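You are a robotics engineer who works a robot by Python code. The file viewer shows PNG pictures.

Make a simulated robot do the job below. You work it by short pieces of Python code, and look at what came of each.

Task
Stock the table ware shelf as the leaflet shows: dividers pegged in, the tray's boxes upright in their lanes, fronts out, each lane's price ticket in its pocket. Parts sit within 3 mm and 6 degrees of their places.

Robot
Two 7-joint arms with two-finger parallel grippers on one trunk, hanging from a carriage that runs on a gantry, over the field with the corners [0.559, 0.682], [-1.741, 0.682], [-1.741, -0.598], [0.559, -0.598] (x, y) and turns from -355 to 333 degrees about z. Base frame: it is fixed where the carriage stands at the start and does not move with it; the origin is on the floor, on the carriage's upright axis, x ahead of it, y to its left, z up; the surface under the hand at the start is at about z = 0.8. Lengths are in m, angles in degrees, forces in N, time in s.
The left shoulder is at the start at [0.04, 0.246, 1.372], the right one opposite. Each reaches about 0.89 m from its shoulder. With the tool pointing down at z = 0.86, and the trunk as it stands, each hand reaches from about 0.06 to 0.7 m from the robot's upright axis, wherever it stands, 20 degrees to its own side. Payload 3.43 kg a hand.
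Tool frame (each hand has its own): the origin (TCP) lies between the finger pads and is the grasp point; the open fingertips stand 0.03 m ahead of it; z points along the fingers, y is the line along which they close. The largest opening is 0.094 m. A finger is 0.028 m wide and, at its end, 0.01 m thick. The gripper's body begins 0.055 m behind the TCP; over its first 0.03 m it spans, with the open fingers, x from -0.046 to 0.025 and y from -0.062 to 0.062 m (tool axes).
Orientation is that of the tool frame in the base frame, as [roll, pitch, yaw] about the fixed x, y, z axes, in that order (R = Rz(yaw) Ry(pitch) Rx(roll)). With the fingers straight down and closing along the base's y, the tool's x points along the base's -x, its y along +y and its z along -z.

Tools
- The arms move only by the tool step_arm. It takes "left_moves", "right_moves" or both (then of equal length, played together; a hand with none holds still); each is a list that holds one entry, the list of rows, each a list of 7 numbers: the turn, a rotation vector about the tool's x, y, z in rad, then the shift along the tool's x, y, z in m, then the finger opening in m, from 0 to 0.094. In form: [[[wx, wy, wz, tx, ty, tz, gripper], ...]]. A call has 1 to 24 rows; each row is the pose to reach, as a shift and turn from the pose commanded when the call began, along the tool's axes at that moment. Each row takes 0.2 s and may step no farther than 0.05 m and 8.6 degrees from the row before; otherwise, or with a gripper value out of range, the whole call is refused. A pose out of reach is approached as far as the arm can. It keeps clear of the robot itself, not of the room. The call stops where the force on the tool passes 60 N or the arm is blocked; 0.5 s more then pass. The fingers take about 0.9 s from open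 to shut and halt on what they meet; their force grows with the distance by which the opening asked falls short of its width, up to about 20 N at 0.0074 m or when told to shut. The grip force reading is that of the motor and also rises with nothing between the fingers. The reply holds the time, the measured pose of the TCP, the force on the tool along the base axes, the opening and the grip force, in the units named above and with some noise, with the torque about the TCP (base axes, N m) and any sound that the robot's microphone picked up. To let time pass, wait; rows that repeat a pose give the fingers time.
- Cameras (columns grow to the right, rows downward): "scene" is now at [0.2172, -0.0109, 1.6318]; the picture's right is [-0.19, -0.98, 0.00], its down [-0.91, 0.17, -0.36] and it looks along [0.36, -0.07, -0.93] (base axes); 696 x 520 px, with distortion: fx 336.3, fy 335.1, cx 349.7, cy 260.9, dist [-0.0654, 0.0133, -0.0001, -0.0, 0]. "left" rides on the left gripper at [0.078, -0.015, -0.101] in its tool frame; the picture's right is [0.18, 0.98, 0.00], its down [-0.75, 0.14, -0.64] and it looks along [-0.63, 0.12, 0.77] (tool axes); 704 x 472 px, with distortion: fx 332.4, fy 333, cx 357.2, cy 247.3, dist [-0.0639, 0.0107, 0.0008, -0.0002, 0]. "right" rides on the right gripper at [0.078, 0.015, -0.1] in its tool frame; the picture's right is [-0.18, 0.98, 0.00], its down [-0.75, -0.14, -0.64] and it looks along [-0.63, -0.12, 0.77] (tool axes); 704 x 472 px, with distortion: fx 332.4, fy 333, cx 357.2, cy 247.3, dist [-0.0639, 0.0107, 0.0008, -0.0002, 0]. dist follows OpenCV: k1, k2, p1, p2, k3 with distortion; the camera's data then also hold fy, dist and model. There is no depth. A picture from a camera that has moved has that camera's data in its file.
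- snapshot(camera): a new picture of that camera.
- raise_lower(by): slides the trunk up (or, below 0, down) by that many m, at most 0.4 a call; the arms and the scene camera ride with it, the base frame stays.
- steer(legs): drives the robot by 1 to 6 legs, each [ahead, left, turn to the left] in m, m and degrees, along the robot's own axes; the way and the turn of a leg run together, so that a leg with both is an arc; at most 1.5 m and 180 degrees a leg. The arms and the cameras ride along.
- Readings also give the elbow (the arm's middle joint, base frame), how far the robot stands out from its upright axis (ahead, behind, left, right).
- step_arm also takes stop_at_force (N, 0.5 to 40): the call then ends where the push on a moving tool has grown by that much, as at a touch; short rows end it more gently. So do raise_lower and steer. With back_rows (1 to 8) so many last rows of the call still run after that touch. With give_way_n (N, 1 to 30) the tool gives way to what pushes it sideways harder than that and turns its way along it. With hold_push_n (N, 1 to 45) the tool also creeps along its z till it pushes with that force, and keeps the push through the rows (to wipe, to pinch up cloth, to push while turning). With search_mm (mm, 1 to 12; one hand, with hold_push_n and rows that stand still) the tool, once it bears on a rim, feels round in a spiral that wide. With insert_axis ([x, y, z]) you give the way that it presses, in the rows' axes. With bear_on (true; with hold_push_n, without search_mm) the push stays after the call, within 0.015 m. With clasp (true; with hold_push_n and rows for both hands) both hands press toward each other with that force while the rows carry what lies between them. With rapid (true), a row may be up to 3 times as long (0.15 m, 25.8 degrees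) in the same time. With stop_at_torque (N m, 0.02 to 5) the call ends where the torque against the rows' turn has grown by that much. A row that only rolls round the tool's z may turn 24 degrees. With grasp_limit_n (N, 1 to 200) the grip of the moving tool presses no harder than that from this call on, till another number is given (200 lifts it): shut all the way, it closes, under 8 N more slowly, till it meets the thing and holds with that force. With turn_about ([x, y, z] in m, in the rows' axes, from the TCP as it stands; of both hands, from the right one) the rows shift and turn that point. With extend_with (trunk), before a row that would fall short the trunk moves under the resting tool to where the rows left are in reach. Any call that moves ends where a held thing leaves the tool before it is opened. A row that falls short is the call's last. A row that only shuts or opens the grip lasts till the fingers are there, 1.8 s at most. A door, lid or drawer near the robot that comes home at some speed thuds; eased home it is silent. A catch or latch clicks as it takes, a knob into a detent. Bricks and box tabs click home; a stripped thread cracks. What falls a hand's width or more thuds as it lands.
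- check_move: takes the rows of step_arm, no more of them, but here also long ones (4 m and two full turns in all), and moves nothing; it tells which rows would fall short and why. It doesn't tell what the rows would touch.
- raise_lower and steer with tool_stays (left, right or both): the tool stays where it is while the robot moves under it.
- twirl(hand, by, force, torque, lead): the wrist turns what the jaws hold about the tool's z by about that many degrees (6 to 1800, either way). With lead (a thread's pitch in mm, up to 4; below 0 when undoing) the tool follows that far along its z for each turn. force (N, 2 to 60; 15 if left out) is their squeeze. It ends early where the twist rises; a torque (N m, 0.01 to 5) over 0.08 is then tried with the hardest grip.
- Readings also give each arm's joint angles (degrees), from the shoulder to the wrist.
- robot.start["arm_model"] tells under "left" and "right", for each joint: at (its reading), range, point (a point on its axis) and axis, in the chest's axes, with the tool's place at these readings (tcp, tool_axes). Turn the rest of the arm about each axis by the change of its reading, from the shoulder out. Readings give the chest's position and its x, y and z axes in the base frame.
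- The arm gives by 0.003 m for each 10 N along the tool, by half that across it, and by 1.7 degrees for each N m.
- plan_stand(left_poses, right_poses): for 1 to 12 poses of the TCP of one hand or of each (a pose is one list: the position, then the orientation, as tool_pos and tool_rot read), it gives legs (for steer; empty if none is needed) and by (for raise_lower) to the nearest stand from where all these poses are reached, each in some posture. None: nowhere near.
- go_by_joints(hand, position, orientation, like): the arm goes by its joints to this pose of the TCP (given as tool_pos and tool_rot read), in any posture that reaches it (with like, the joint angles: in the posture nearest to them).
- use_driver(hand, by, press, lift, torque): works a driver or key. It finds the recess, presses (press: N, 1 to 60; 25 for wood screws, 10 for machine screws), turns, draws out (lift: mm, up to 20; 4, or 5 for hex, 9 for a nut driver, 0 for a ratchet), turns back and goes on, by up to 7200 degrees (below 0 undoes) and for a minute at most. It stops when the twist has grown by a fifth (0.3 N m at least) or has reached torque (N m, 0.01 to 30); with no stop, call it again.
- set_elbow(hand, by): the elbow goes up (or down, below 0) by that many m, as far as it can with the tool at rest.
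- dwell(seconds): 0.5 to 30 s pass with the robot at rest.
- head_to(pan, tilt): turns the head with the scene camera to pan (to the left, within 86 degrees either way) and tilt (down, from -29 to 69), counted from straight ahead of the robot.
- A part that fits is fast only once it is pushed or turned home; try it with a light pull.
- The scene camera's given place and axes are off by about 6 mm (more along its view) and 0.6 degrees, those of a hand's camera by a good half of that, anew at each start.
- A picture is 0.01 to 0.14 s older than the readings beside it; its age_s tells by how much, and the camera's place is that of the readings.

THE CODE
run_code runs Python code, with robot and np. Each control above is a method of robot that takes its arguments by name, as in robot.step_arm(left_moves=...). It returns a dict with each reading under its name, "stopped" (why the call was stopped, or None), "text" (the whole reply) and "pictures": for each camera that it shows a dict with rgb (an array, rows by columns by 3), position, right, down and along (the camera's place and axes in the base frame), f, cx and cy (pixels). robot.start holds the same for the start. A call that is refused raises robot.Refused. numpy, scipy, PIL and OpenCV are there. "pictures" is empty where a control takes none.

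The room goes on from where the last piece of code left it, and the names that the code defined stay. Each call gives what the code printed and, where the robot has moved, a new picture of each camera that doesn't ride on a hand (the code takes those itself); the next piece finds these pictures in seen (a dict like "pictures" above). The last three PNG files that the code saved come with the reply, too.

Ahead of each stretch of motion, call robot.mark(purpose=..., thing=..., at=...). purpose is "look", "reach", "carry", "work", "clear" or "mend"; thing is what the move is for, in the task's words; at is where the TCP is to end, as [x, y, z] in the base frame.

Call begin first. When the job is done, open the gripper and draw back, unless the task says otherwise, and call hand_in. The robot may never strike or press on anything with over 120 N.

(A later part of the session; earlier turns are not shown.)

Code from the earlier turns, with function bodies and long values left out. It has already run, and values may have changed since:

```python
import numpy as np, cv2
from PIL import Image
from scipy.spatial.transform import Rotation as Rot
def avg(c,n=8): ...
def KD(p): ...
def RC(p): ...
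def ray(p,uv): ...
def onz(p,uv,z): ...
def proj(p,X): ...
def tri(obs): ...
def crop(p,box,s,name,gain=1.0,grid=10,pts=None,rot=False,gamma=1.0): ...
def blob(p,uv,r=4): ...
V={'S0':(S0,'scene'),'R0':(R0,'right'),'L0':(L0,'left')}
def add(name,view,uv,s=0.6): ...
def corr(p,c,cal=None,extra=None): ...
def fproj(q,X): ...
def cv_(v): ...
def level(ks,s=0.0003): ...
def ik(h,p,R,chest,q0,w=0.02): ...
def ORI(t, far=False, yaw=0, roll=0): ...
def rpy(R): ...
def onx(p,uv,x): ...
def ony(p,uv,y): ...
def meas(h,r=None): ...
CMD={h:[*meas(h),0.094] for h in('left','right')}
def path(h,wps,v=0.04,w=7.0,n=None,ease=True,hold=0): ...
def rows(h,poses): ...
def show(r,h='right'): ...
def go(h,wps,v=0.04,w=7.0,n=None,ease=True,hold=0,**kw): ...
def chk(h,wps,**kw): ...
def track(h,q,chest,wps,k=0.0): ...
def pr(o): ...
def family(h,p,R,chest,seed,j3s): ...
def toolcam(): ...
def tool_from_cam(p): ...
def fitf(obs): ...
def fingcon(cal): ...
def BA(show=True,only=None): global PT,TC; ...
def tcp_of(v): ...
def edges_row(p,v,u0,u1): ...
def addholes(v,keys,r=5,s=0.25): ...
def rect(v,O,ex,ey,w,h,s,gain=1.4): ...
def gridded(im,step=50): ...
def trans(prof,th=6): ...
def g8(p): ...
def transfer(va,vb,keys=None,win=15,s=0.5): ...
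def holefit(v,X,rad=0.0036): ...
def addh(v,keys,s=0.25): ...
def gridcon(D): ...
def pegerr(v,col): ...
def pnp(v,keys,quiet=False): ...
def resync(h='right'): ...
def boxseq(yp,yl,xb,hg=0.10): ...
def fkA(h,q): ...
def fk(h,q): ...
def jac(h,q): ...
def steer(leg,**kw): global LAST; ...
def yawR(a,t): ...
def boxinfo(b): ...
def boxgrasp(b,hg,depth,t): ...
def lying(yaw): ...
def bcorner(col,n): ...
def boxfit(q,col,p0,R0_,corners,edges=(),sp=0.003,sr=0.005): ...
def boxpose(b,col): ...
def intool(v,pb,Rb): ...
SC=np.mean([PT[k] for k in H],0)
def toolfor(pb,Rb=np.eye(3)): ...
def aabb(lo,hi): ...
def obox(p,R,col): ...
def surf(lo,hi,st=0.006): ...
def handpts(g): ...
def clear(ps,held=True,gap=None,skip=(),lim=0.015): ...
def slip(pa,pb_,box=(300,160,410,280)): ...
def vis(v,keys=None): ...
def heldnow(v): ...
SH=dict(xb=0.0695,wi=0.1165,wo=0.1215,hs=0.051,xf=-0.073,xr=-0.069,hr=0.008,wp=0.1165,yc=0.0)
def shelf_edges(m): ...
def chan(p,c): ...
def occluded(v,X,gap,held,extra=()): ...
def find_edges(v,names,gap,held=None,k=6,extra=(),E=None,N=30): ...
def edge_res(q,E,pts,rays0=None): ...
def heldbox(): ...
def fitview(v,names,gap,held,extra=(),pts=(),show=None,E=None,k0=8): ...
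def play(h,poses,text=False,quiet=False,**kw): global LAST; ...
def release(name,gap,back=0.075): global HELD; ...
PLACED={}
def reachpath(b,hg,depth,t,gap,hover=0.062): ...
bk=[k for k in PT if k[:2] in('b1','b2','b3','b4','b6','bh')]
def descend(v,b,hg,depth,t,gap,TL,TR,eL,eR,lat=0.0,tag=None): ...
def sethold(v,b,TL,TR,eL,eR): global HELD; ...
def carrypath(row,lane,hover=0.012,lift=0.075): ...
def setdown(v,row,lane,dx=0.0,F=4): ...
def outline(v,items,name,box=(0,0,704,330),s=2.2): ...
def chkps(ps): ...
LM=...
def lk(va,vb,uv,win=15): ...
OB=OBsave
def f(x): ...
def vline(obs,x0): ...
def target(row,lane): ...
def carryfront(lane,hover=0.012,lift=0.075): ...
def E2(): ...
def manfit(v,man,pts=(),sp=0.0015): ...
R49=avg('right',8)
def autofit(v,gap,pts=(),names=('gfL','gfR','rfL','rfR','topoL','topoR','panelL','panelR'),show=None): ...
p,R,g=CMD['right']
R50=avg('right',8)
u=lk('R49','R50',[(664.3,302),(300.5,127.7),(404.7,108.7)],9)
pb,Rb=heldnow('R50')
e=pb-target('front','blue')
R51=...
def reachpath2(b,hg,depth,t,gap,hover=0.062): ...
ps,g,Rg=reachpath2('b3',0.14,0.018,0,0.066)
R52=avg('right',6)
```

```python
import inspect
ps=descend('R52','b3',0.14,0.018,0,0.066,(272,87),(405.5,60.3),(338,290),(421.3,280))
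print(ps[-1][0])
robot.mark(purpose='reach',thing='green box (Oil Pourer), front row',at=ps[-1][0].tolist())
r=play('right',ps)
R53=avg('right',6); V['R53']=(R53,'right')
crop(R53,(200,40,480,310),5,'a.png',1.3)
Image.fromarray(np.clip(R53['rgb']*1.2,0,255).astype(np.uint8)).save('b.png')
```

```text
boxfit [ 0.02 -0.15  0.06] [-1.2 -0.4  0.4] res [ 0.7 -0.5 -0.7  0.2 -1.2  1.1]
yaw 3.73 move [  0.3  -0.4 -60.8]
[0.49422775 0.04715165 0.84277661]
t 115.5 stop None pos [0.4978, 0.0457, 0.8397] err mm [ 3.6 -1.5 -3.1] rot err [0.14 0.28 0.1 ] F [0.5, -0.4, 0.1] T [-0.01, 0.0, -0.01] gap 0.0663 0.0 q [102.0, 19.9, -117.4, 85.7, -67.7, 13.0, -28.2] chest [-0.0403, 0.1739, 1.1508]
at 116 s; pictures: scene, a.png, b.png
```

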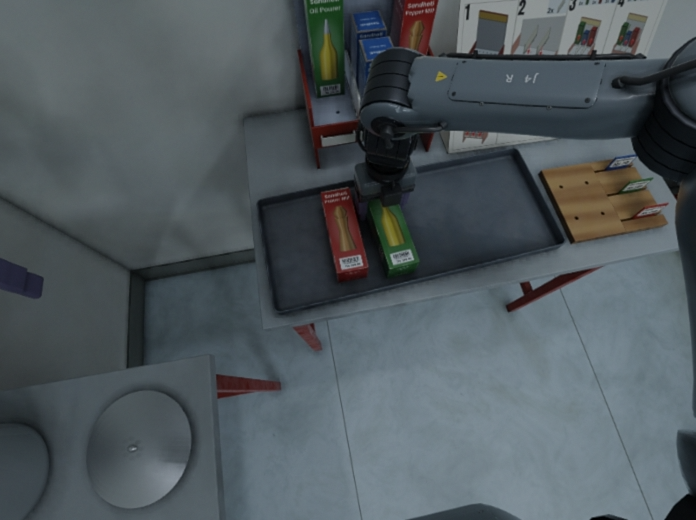

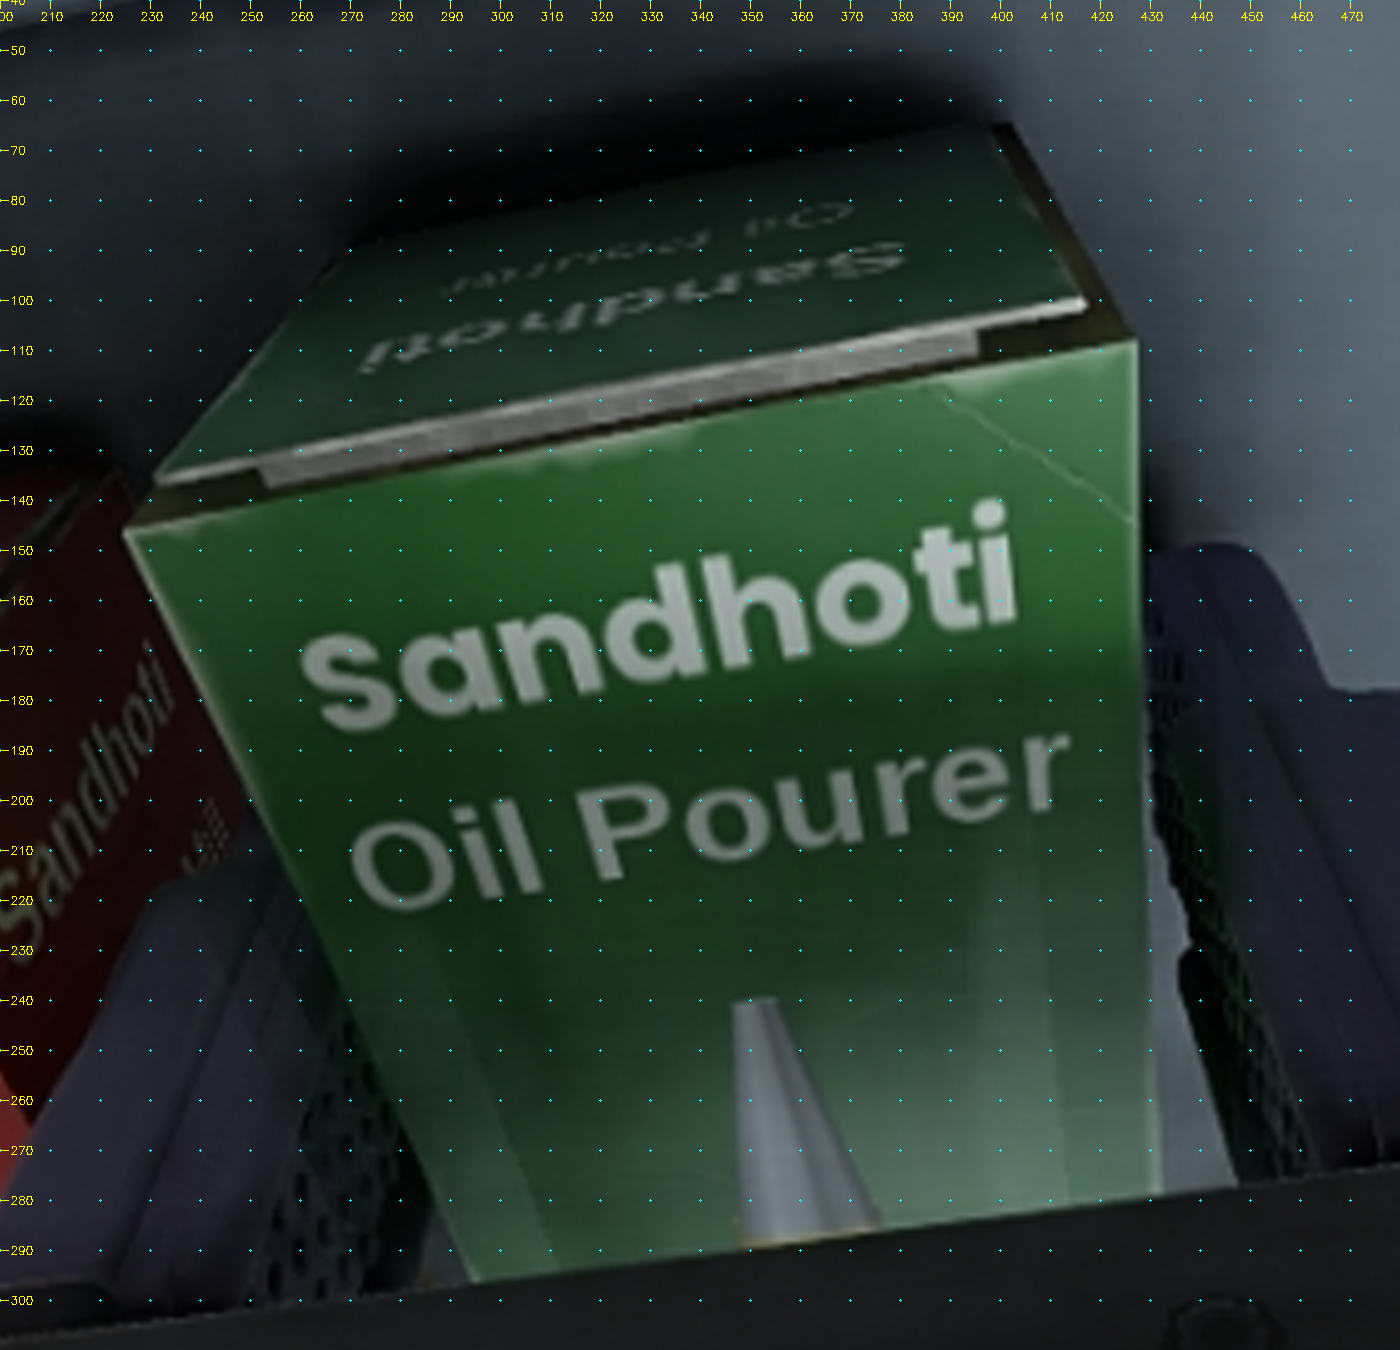

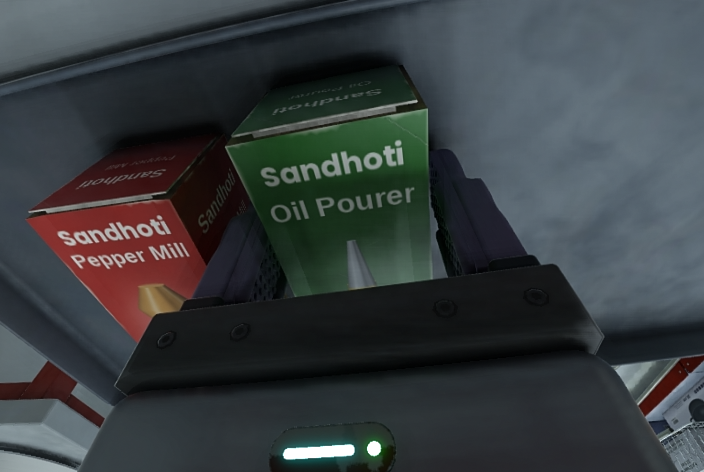

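```python
p,R,g=CMD['right']
r=play('right',[(p,R,0.035)])
sethold('R53','b3',(224.5,146.3),(427.3,108),(294.5,296),(432.3,278))
R54=avg('right',6); V['R54']=(R54,'right')
crop(R54,(200,40,480,310),5,'a.png',1.3)
resync(); ps,tp,tR=carryfront('green'); print(len(ps),tp,rpy(tR)); clear(ps,gap=0.0594); chkps(ps)
```

```text
t 116.3 stop None pos [0.4977, 0.0458, 0.8397] err mm [ 3.5 -1.4 -3.1] rot err [0.05 0.07 0.2 ] F [-0.5, 0.6, -0.2] T [-0.05, -0.09, 0.01] gap 0.0596 20.1 q [102.0, 19.9, -117.5, 85.8, -67.8, 12.9, -28.2] chest [-0.0402, 0.1739, 1.1508]
boxfit [ 0.01  0.08 -0.01] [-2.1 -0.3  0.4] res [ 1.1 -0.8 -1.1  0.3 -1.9  1.8]
held [-0.1403  0.      0.0106] pitch -0.11
21 [0.64890476 0.10499967 1.05960021] [ 1.80000000e+02 -8.98862737e+01 -8.35295017e-02]
clearances: {'held-table': (np.float64(6.0), 1), 'held-rail': (np.float64(6.7), 21), 'fing-b2': (np.float64(9.8), 1), 'held-d1': (np.float64(11.1), 21), 'held-floor': (np.float64(12.0), 21), 'held-sideL': (np.float64(13.1), 19), 'held-green_back': (np.float64(13.8), 21), 'fing-table': (np.float64(14.2), 1)}
every row is in reach
at 116 s; pictures: scene, a.png
```

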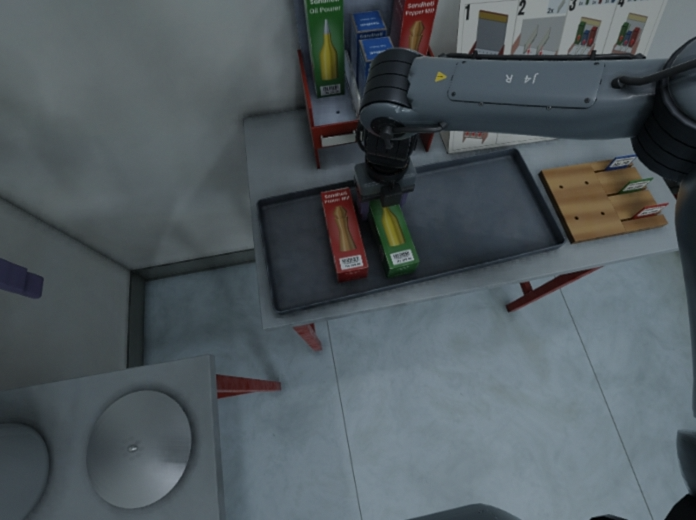

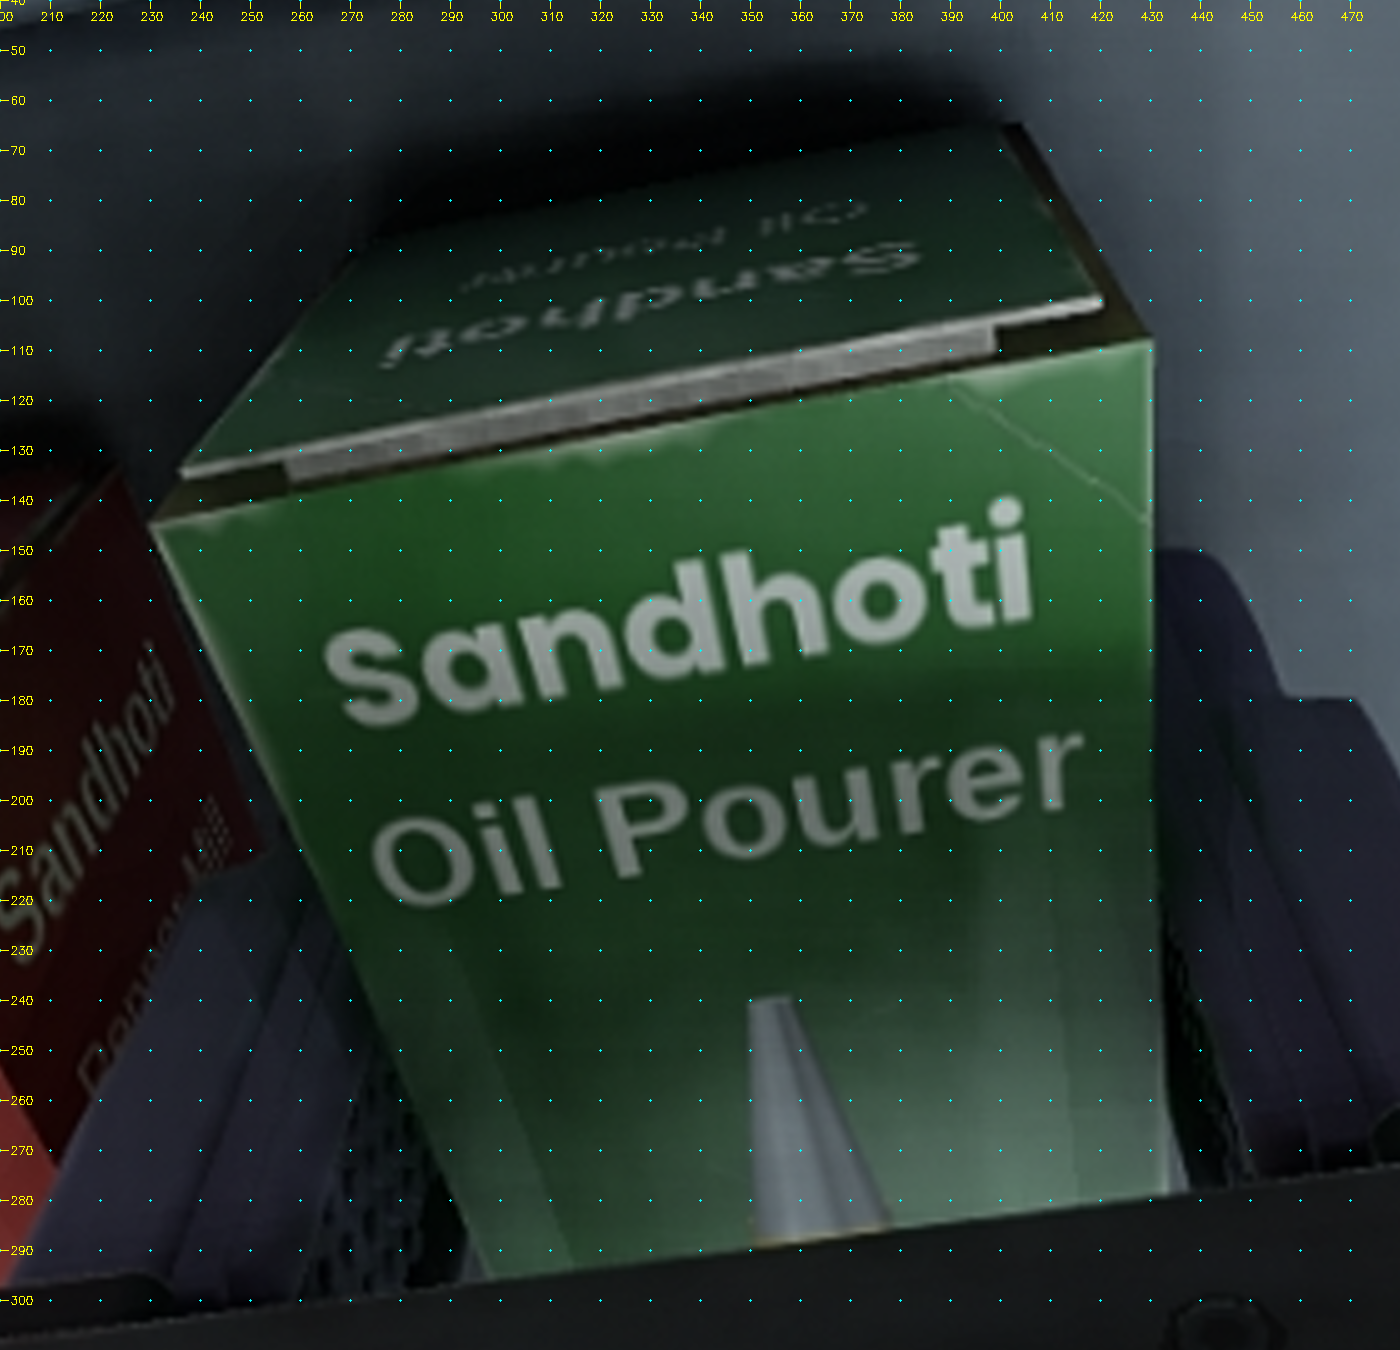

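```python
robot.mark(purpose='carry',thing='green box (Oil Pourer), front row',at=tp.tolist())
r=play('right',ps+[ps[-1]])
R55=avg('right',8); V['R55']=(R55,'right')
print(slip(R54,R55,(260,130,420,280)))
Image.fromarray(np.clip(cv2.resize(R55['rgb']*1.3,None,fx=2,fy=2,interpolation=cv2.INTER_CUBIC),0,255).astype(np.uint8)).save('b.png')
print(LM)
```

```text
t 120.9 stop None pos [0.6461, 0.103, 1.0726] err mm [-2.8 -2.   1. ] rot err [0.07 0.18 0.38] F [-0.2, 0.3, -2.4] T [-0.05, 0.01, 0.03] gap 0.0595 20.3 q [121.5, 8.5, -136.2, 98.6, -38.5, -64.3, -6.4] chest [-0.0389, 0.1755, 1.1522]
slip px upper [0.02 0.05] lower [0.   0.03]
(array([[298., 202.],
       [416., 188.],
       [271., 172.],
       [387., 192.],
       [327., 214.],
       [325., 200.],
       [327., 208.],
       [303., 218.],
       [399., 194.],
       [305., 165.],
       [412., 201.],
       [403., 200.],
       [311., 217.],
       [336., 153.],
       [383., 205.],
       [395., 199.],
       [350., 241.],
       [357., 240.],
       [370., 195.],
       [361., 170.],
       [270., 181.],
       [277., 179.],
       [405., 163.],
       [279., 170.],
       [392., 146.],
       [379., 193.],
       [360., 197.],
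       [374., 207.],
       [335., 159.],
       [404., 148.],
       [345., 152.],
       [312., 178.],
       [306., 200.],
       [349., 172.],
       [294., 166.],
       [352., 156.],
       [398., 164.],
       [323., 176.],
       [409., 188.],
       [304., 180.]], dtype=float32), array([[ 3.55529785e-02, -1.53045654e-02],
       [ 4.26330566e-02,  7.46765137e-02],
       [ 3.21350098e-02,  3.18756104e-02],
       [-2.68249512e-02,  4.59594727e-02],
       [ 5.85937500e-03,  1.91040039e-02],
       [ 8.02612305e-03,  5.21850586e-03],
       [ 1.44042969e-02,  3.33251953e-02],
       [ 6.03027344e-02,  3.50341797e-02],
       [-4.67224121e-02,  5.14373779e-02],
       [ 5.19714355e-02,  6.01043701e-02],
       [-1.71508789e-02,  1.18652344e-01],
       [-3.47900391e-02,  6.65283203e-02],
       [ 6.32324219e-02,  1.33972168e-02],
       [ 3.27453613e-02,  1.18560791e-01],
       [ 3.05175781e-03,  9.10491943e-02],
       [-7.81250000e-02,  7.87811279e-02],
       [-8.47778320e-02,  8.52966309e-03],
       [-6.17675781e-02, -2.24761963e-02],
       [-6.19506836e-03,  4.43725586e-02],
       [-1.34582520e-02,  2.71911621e-02],
       [-1.42517090e-02,  3.27148438e-02],
       [ 6.66503906e-02,  3.72924805e-02],
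       [ 7.96765137e+00, -1.32113037e+01],
       [ 6.00891113e-02,  3.47137451e-02],
       [-2.32849121e-02,  9.15527344e-02],
       [ 5.73730469e-03,  3.08380127e-02],
       [-3.69873047e-02, -3.06854248e-02],
       [-2.92968750e-03,  5.02777100e-02],
       [ 2.01416016e-02,  9.57489014e-02],
       [ 1.08841858e+01, -2.94184875e+00],
       [ 1.81884766e-02,  8.82263184e-02],
       [ 6.49414062e-02,  9.95941162e-02],
       [ 4.07714844e-02,  1.52587891e-05],
       [-6.59179688e-03,  3.21044922e-02],
       [ 5.48706055e-02,  5.37719727e-02],
       [ 1.97143555e-02,  6.53533936e-02],
       [ 1.04296875e+01, -1.91535950e+00],
       [ 5.47790527e-02,  1.03210449e-01],
       [-1.78222656e-02,  6.49261475e-02],
       [ 6.50329590e-02,  8.51440430e-02]], dtype=float32))
{'blue_fTR': array([0.7041, 0.0047, 1.0362]), 'blue_fTL': array([0.7041, 0.0551, 1.0363]), 'blue_bTR': array([0.7548, 0.005 , 1.0377]), 'blue_bTL': array([0.7574, 0.0553, 1.0363]), 'red_fTL': array([ 0.70029625, -0.01928725,  1.08254967]), 'green_fTL': array([0.70110055, 0.13264609, 1.10617498]), 'green_fTR': array([0.70110055, 0.07609   , 1.10609949]), 'wallR': array([ 0.6261    , -0.0937    ,  0.96901721]), 'wallL': array([0.6261    , 0.15209722, 0.96901721]), 'bf_fTL': array([0.63390098, 0.05527526, 1.03639154]), 'bf_fTR': array([0.63390098, 0.00447802, 1.03601501])}
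at 121 s; pictures: scene, b.png
```

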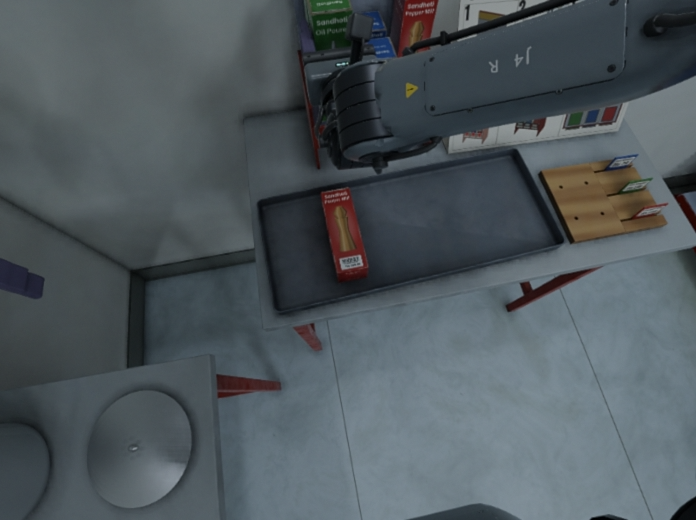

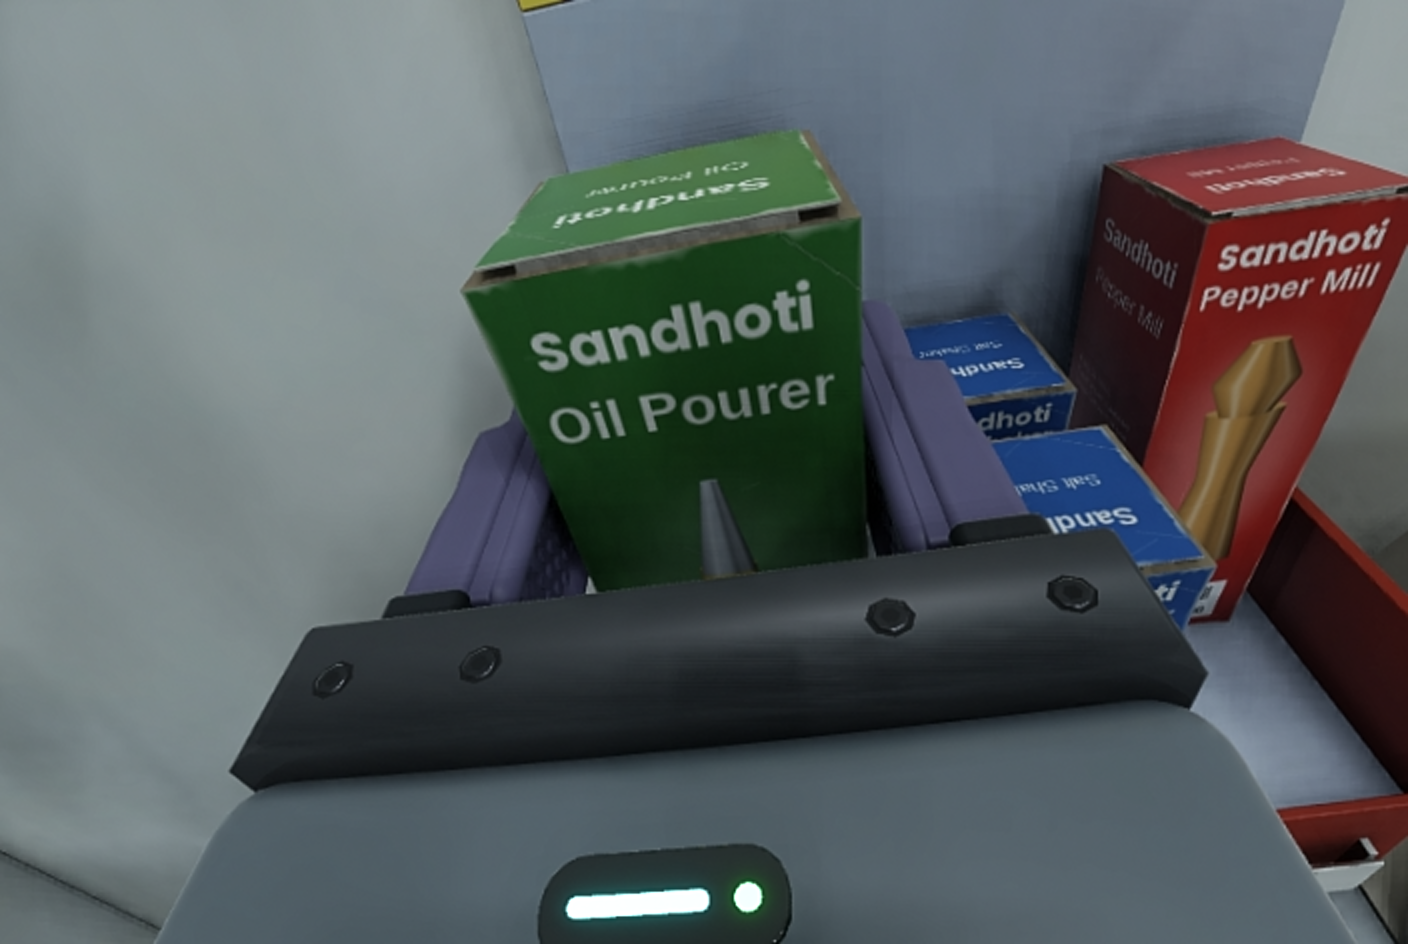

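```python
q=cv_('R55')
keys=['blue_fTR','blue_bTR','bf_fTR','red_fTL']
P=fproj(q,np.array([LM[k] for k in keys])); print(dict(zip(keys,P.round(1))))
crop(R55,(470,60,704,330),5,'a.png',1.4,pts=P)
autofit('R55',0.0595,names=('rfL','rfR','topoR','panelL','panelR'),show='b.png')
pb,Rb=heldnow('R55'); print((pb-target('front','green'))*1000, rpy(Rb))
```

```text
{'blue_fTR': array([538.3, 196.5]), 'blue_bTR': array([507.6, 156.7]), 'bf_fTR': array([606.8, 284.1]), 'red_fTL': array([605. , 113.2])}
fit R55 [0.02 0.02 0.03] [-1.1 -0.4  0. ] sd [0.3 0.4 1.7] {'rfL': (23, 0.0), 'rfR': (18, 0.1), 'panelL': (8, -0.0), 'panelR': (9, -0.1)}
[-4.32711653  0.02081082 15.09395331] [0.09679831 0.04150076 0.19229619]
at 121 s; pictures: a.png, b.png
```

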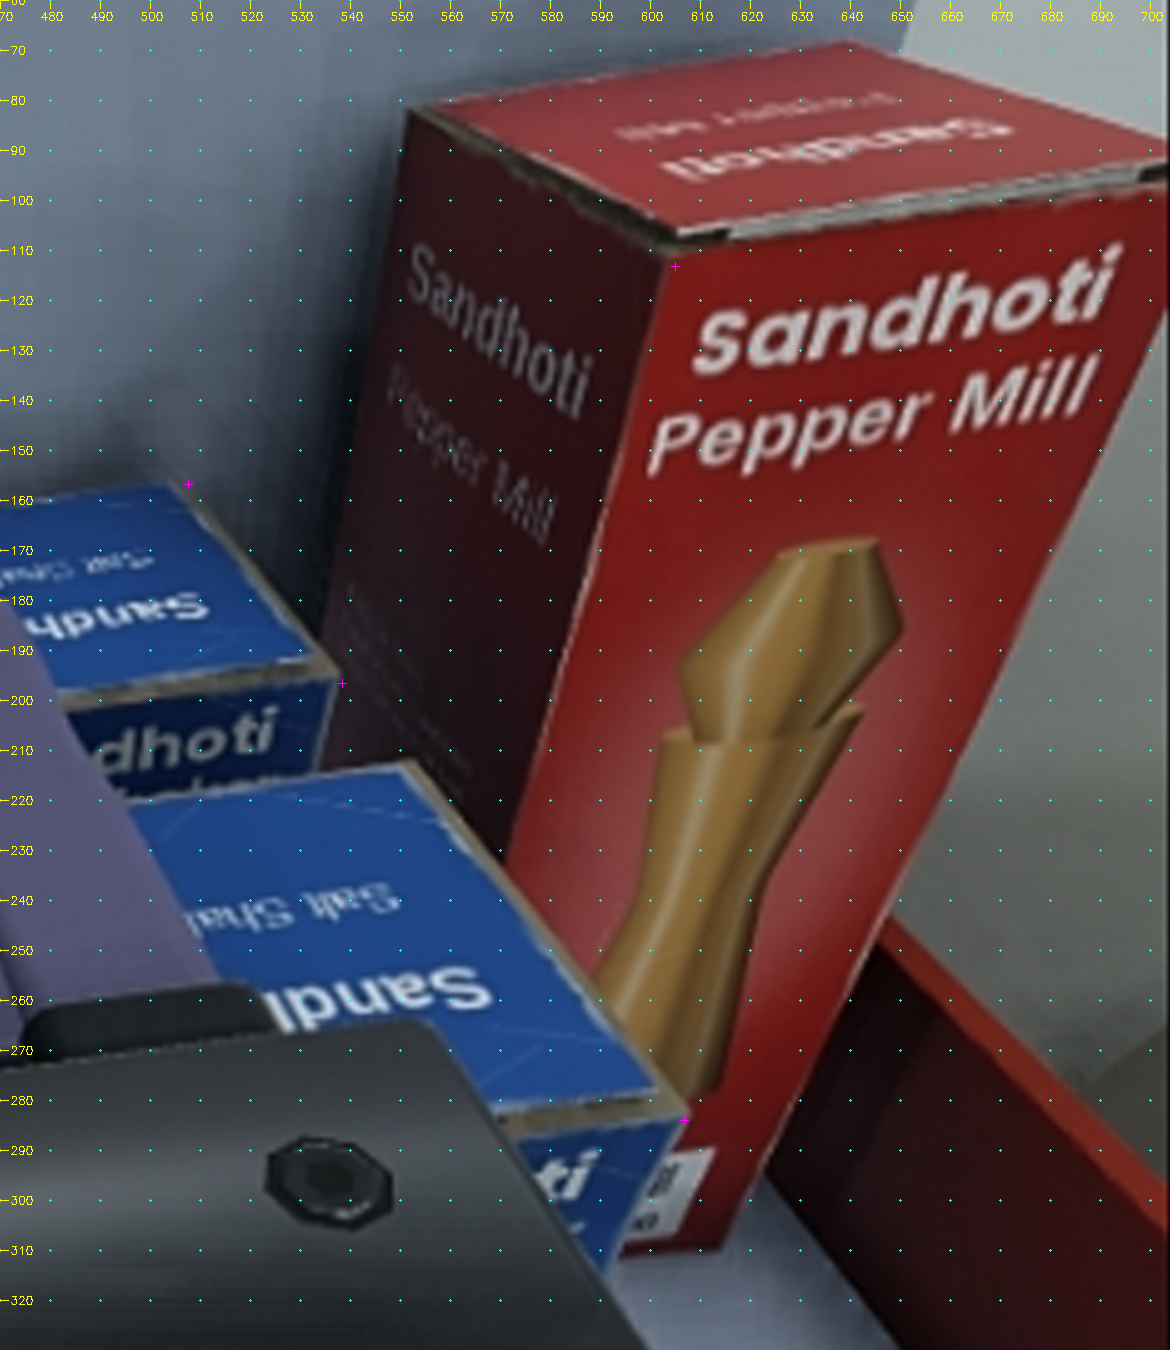

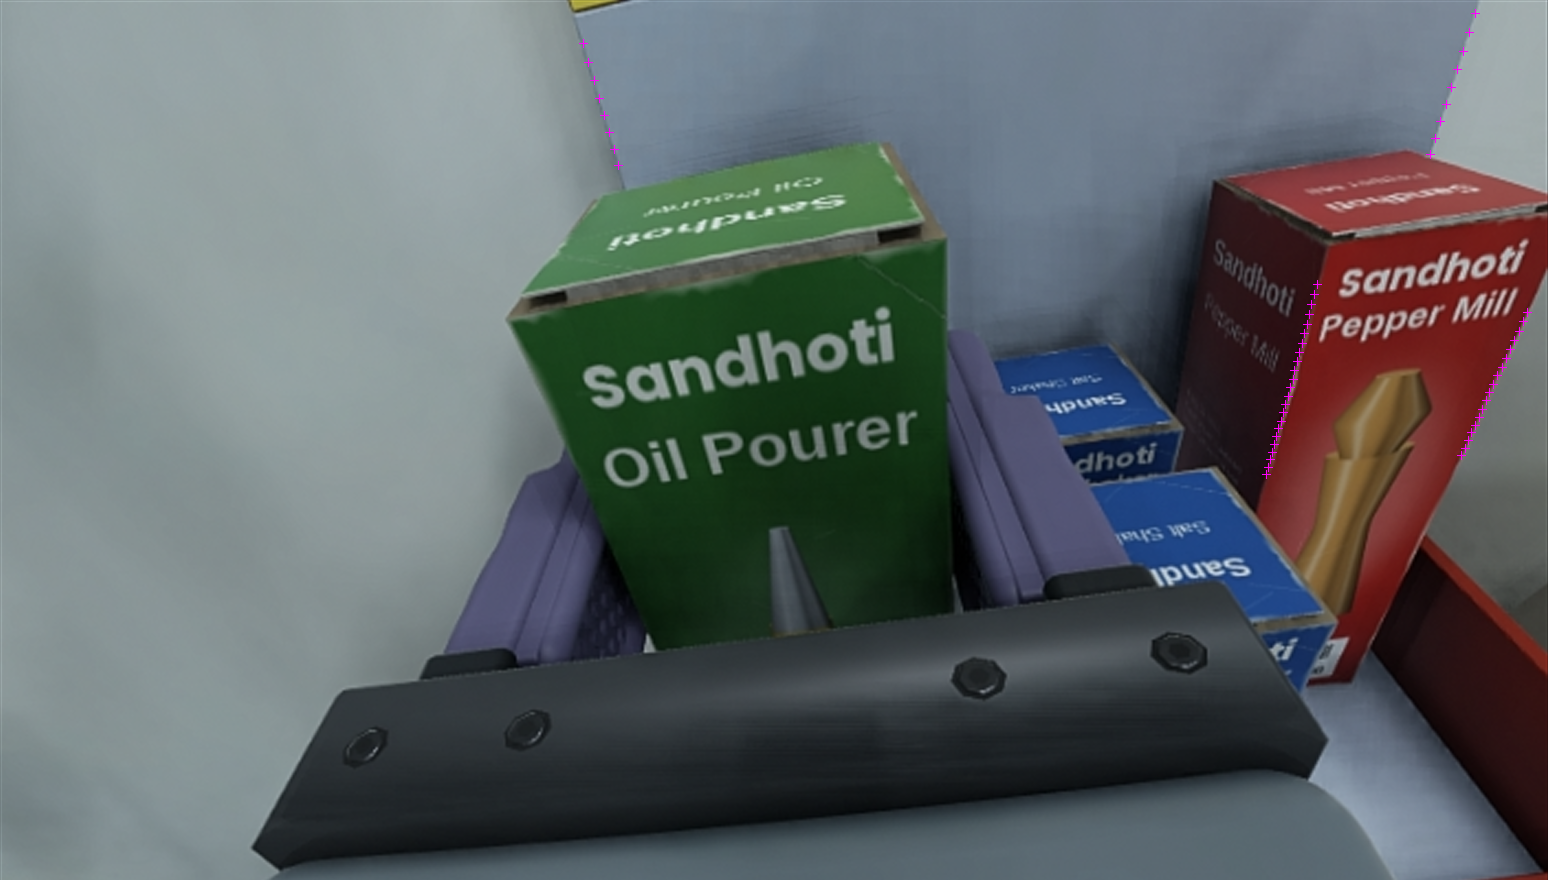

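```python
pts=[(LM['blue_fTR'],(538.0,195.0),0.5),(LM['bf_fTR'],(607.7,282.7),0.5),(LM['red_fTL'],(604.0,111.5),0.5)]
autofit('R55',0.0595,pts=pts,names=('rfL','rfR','topoR','panelL','panelR'))
q=cv_('R55'); print([(fproj(q,np.array(X)[None])[0]-uv).round(1) for X,uv,_ in pts])
pb,Rb=heldnow('R55'); print((pb-target('front','green'))*1000, rpy(Rb))
print(OB['rail'], target('front','green'))
```

```text
fit R55 [0.01 0.13 0.08] [-0.8  0.1 -0.5] sd [0.3 0.5 0.5] {'rfL': (24, -0.2), 'rfR': (19, 0.0), 'panelL': (8, 0.0), 'panelR': (8, -0.1)}
[array([-1., -0.]), array([-2.4, -1.1]), array([-0.8,  0.1])]
[-4.12351026  0.18189629 14.47994497] [0.06569816 0.07070288 0.08402494]
(array([0.62355098, 0.02998459, 0.89863741]), array([[1., 0., 0.],
       [0., 1., 0.],
       [0., 0., 1.]]), array([0.0025    , 0.122     , 0.02863741])) [0.65925098 0.10498459 0.91927483]
at 121 s; pictures: none, as the robot has not moved
```

```python
r=setdown('R55','front','green')
R56=avg('right',8); V['R56']=(R56,'right')
_=slip(R55,R56,(260,130,420,280))
uv=lk('R55','R56',[p[1] for p in pts],15); print(uv)
q=cv_('R56'); crop(R56,(470,40,704,310),5,'a.png',1.4,pts=fproj(q,np.array([p[0] for p in pts])))
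```

```text
move [  4.1  -0.2 -14.5] tilt 0.19
t 123.1 stop stopped in row 8 (right hand): the force on the tool changed by as much as was asked; the commanded pose now lies on the row's line, as far along as the tool got pos [0.6521, 0.1061, 1.0601] err mm [-0.9  1.3 10. ] rot err [-0.07  0.08  0.28] F [-0.2, -0.3, -0.2] T [-0.04, -0.06, -0.04] gap 0.0595 20.1 q [119.8, 7.3, -137.3, 97.0, -37.0, -65.0, -6.7] chest [-0.0387, 0.1754, 1.1522]
slip px upper [-0.01 -0.  ] lower [-0.  0.]
[[549.0498  177.03346]
 [615.4185  275.1261 ]
 [621.5708   99.998  ]]
at 123 s; pictures: scene, a.png
```

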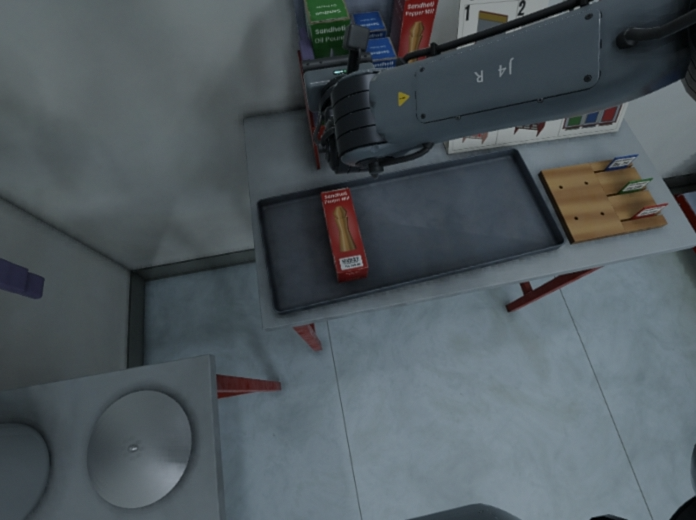

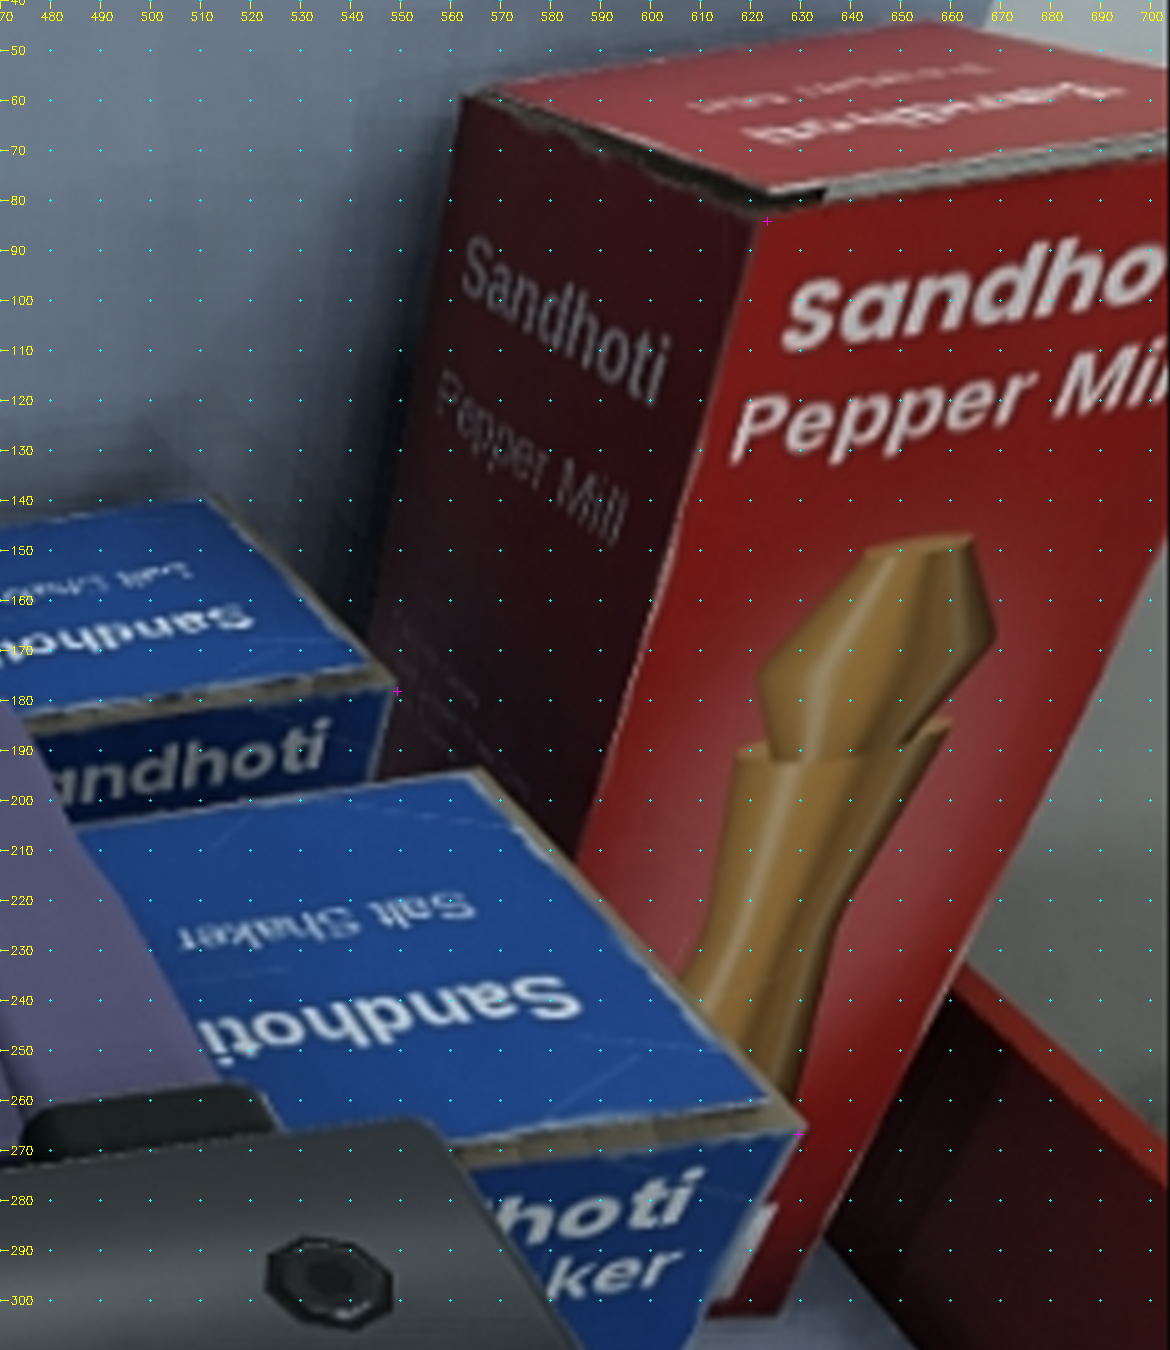

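```python
resync()
pts=[(LM['blue_fTR'],(549.1,177.0),0.5),(LM['bf_fTR'],(631.0,265.3),0.5),(LM['red_fTL'],(622.0,82.7),0.5)]
autofit('R56',0.0595,pts=pts,names=('rfL','rfR','topoR','panelL','panelR'))
q=cv_('R56'); print([(fproj(q,np.array(X)[None])[0]-uv).round(1) for X,uv,_ in pts])
pb,Rb=heldnow('R56'); print((pb-target('front','green'))*1000, rpy(Rb))
Image.fromarray(np.clip(cv2.resize(R56['rgb']*1.3,None,fx=2,fy=2,interpolation=cv2.INTER_CUBIC),0,255).astype(np.uint8)).save('b.png')
```

```text
fit R56 [0.01 0.14 0.06] [-1.3  0.6 -0.1] sd [0.3 0.5 0.5] {'rfL': (25, -0.1), 'rfR': (14, -0.0), 'panelL': (9, 0.1), 'panelR': (4, -0.2)}
[array([-0.8, -0.4]), array([-3.1, -1.4]), array([-0.3,  0.3])]
[ 0.53903676  1.96897263 -0.04946972] [-0.06029417  0.00790998  0.10251046]
at 123 s; pictures: b.png
```

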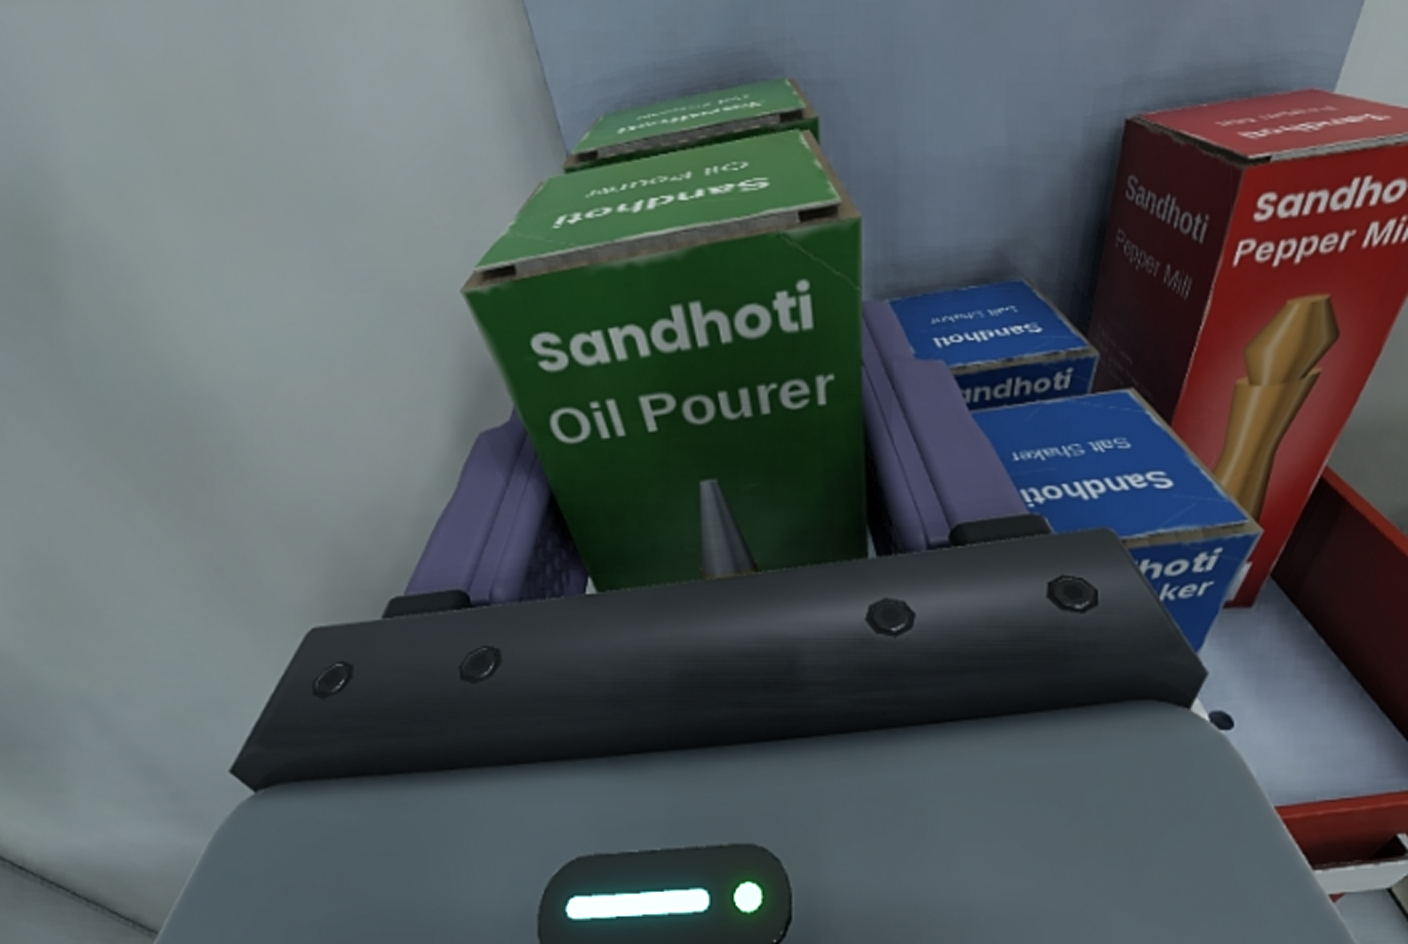

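```python
P=fproj(q,np.array([LM['green_fTL'],LM['green_fTR']])); print(P)
crop(R56,(220,30,440,160),6,'a.png',1.6,pts=P)
print({k:((v[0]-target(k.split('_')[1],k.split('_')[0]))*1000).round(1) for k,v in PLACED.items()})
```

```text
[[281.89649009  85.43715532]
 [408.85868284  60.76408502]]
{'blue_back': array([ 0.1, -0.9, -0.6]), 'red_back': array([ 0.5,  0.7, -1.1]), 'green_back': array([-0.7, -0.6,  0.1]), 'blue_front': array([-0.7, -0.1,  0.6])}
at 123 s; pictures: a.png
```

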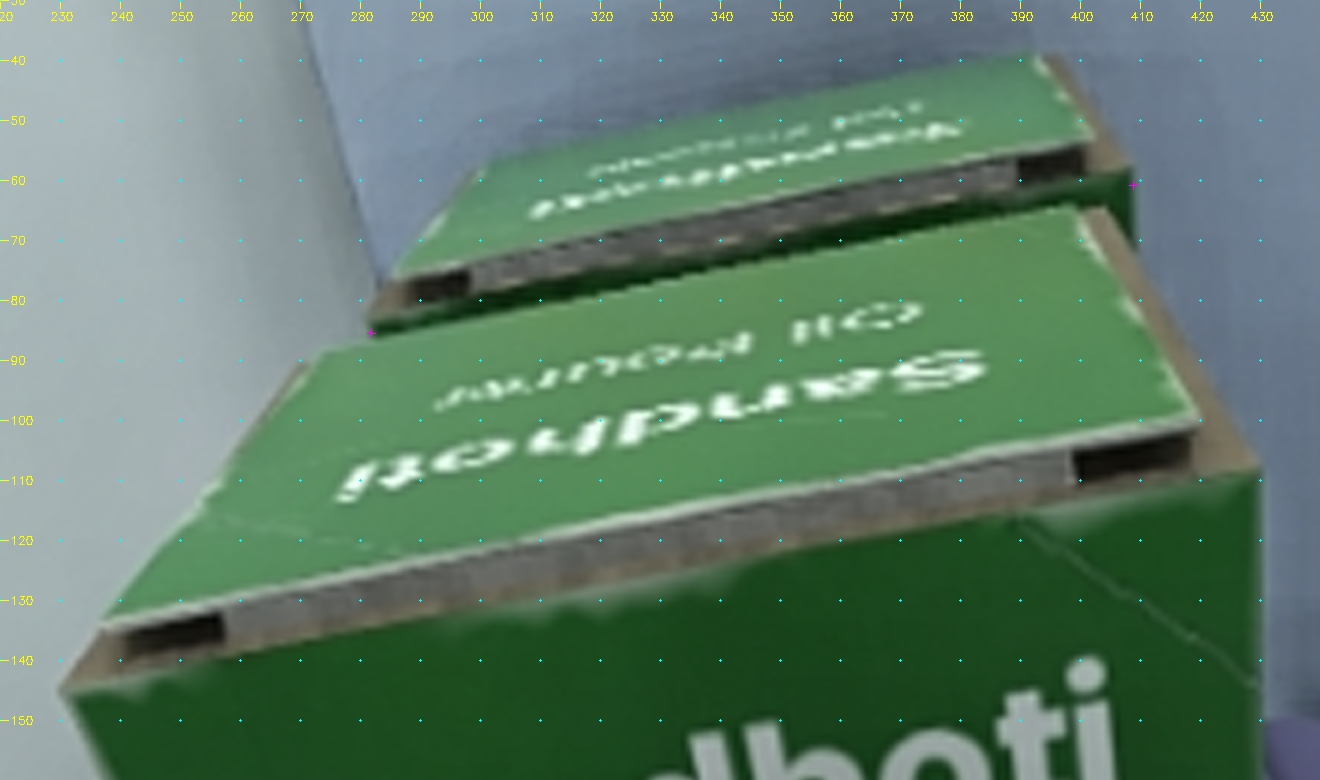

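```python
p,R,g=CMD['right']
robot.mark(purpose='carry',thing='green box (Oil Pourer), front row',at=(p+[0,-0.002,0]).tolist())
d=np.array([-0.0002,-0.0015,0])
r=play('right',[(p+d*0.6+[0,0,0.0004],R,g),(p+d,R,g),(p+d,R,g)])
R57=avg('right',8); V['R57']=(R57,'right')
_=slip(R56,R57,(260,130,420,280))
uv=lk('R56','R57',[p_[1] for p_ in pts]+[(281.3,83.5),(408.7,58)],9); print(uv)
pts2=[(X,u,0.5) for (X,_,_),u in zip(pts,uv)]
autofit('R57',0.0595,pts=pts2,names=('rfL','rfR','topoR','panelL','panelR'))
pb,Rb=heldnow('R57'); print((pb-target('front','green'))*1000, rpy(Rb))
```

```text
t 123.8 stop None pos [0.6508, 0.1036, 1.0587] err mm [-1.1 -1.  -1.4] rot err [0.11 0.16 0.38] F [-0.9, -0.4, 0.5] T [0.04, 0.03, 0.03] gap 0.0595 19.9 q [120.1, 7.5, -137.7, 97.2, -36.5, -64.8, -6.7] chest [-0.0388, 0.1755, 1.1522]
slip px upper [-0.  0.] lower [-0.01  0.  ]
[[545.9119   177.07518 ]
 [626.4872   266.01154 ]
 [617.9759    82.456505]
 [277.44614   84.53472 ]
 [403.99472   59.004375]]
fit R57 [0.03 0.15 0.13] [-1.1 -0.1 -0.6] sd [0.3 0.5 0.6] {'rfL': (25, -0.1), 'rfR': (15, -0.0), 'panelL': (8, 0.1), 'panelR': (5, -0.2)}
[ 0.47214007  0.41817104 -0.03854095] [0.09444823 0.07354738 0.13581288]
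at 124 s; pictures: scene
```

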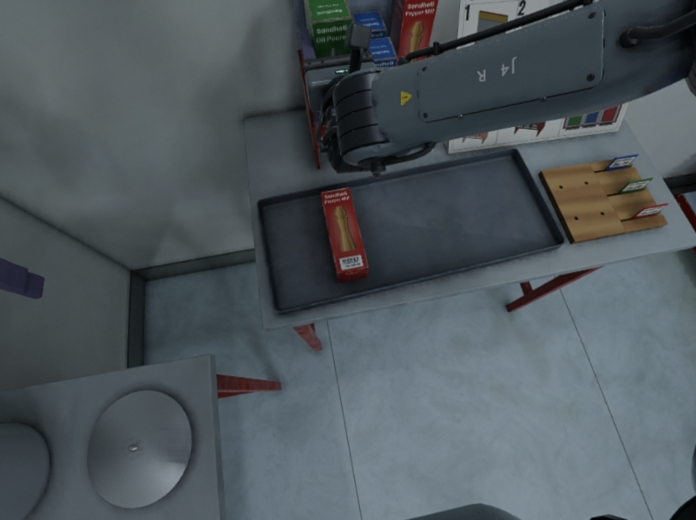

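```python
PLACED['green_front']=heldnow('R57'); OB['green_front']=obox(*PLACED['green_front'],'green'); HELD={}
release('green box (Oil Pourer), front row',0.067)
R58=avg('right',8); V['R58']=(R58,'right')
Image.fromarray(np.clip(cv2.resize(R58['rgb']*1.3,None,fx=2,fy=2,interpolation=cv2.INTER_CUBIC),0,255).astype(np.uint8)).save('b.png')
resync(); ps,g,Rg=reachpath2('b2',0.137,0.019,0,0.068); print(len(ps),g); clear(ps,held=False); chkps(ps)
```

```text
t 125.9 stop None pos [0.5751, 0.1056, 1.0653] err mm [-1.8  1.  -2.8] rot err [0.11 0.16 0.28] F [0.3, -0.3, 0.7] T [0.01, -0.02, -0.02] gap 0.0671 0.1 q [110.5, 19.2, -116.8, 110.6, -60.4, -78.3, -4.4] chest [-0.0387, 0.1754, 1.1522]
15 [0.50348528 0.12859853 0.84020404]
clearances: {'fing-b2': (np.float64(14.5), 14)}
every row is in reach
at 126 s; pictures: scene, b.png
```

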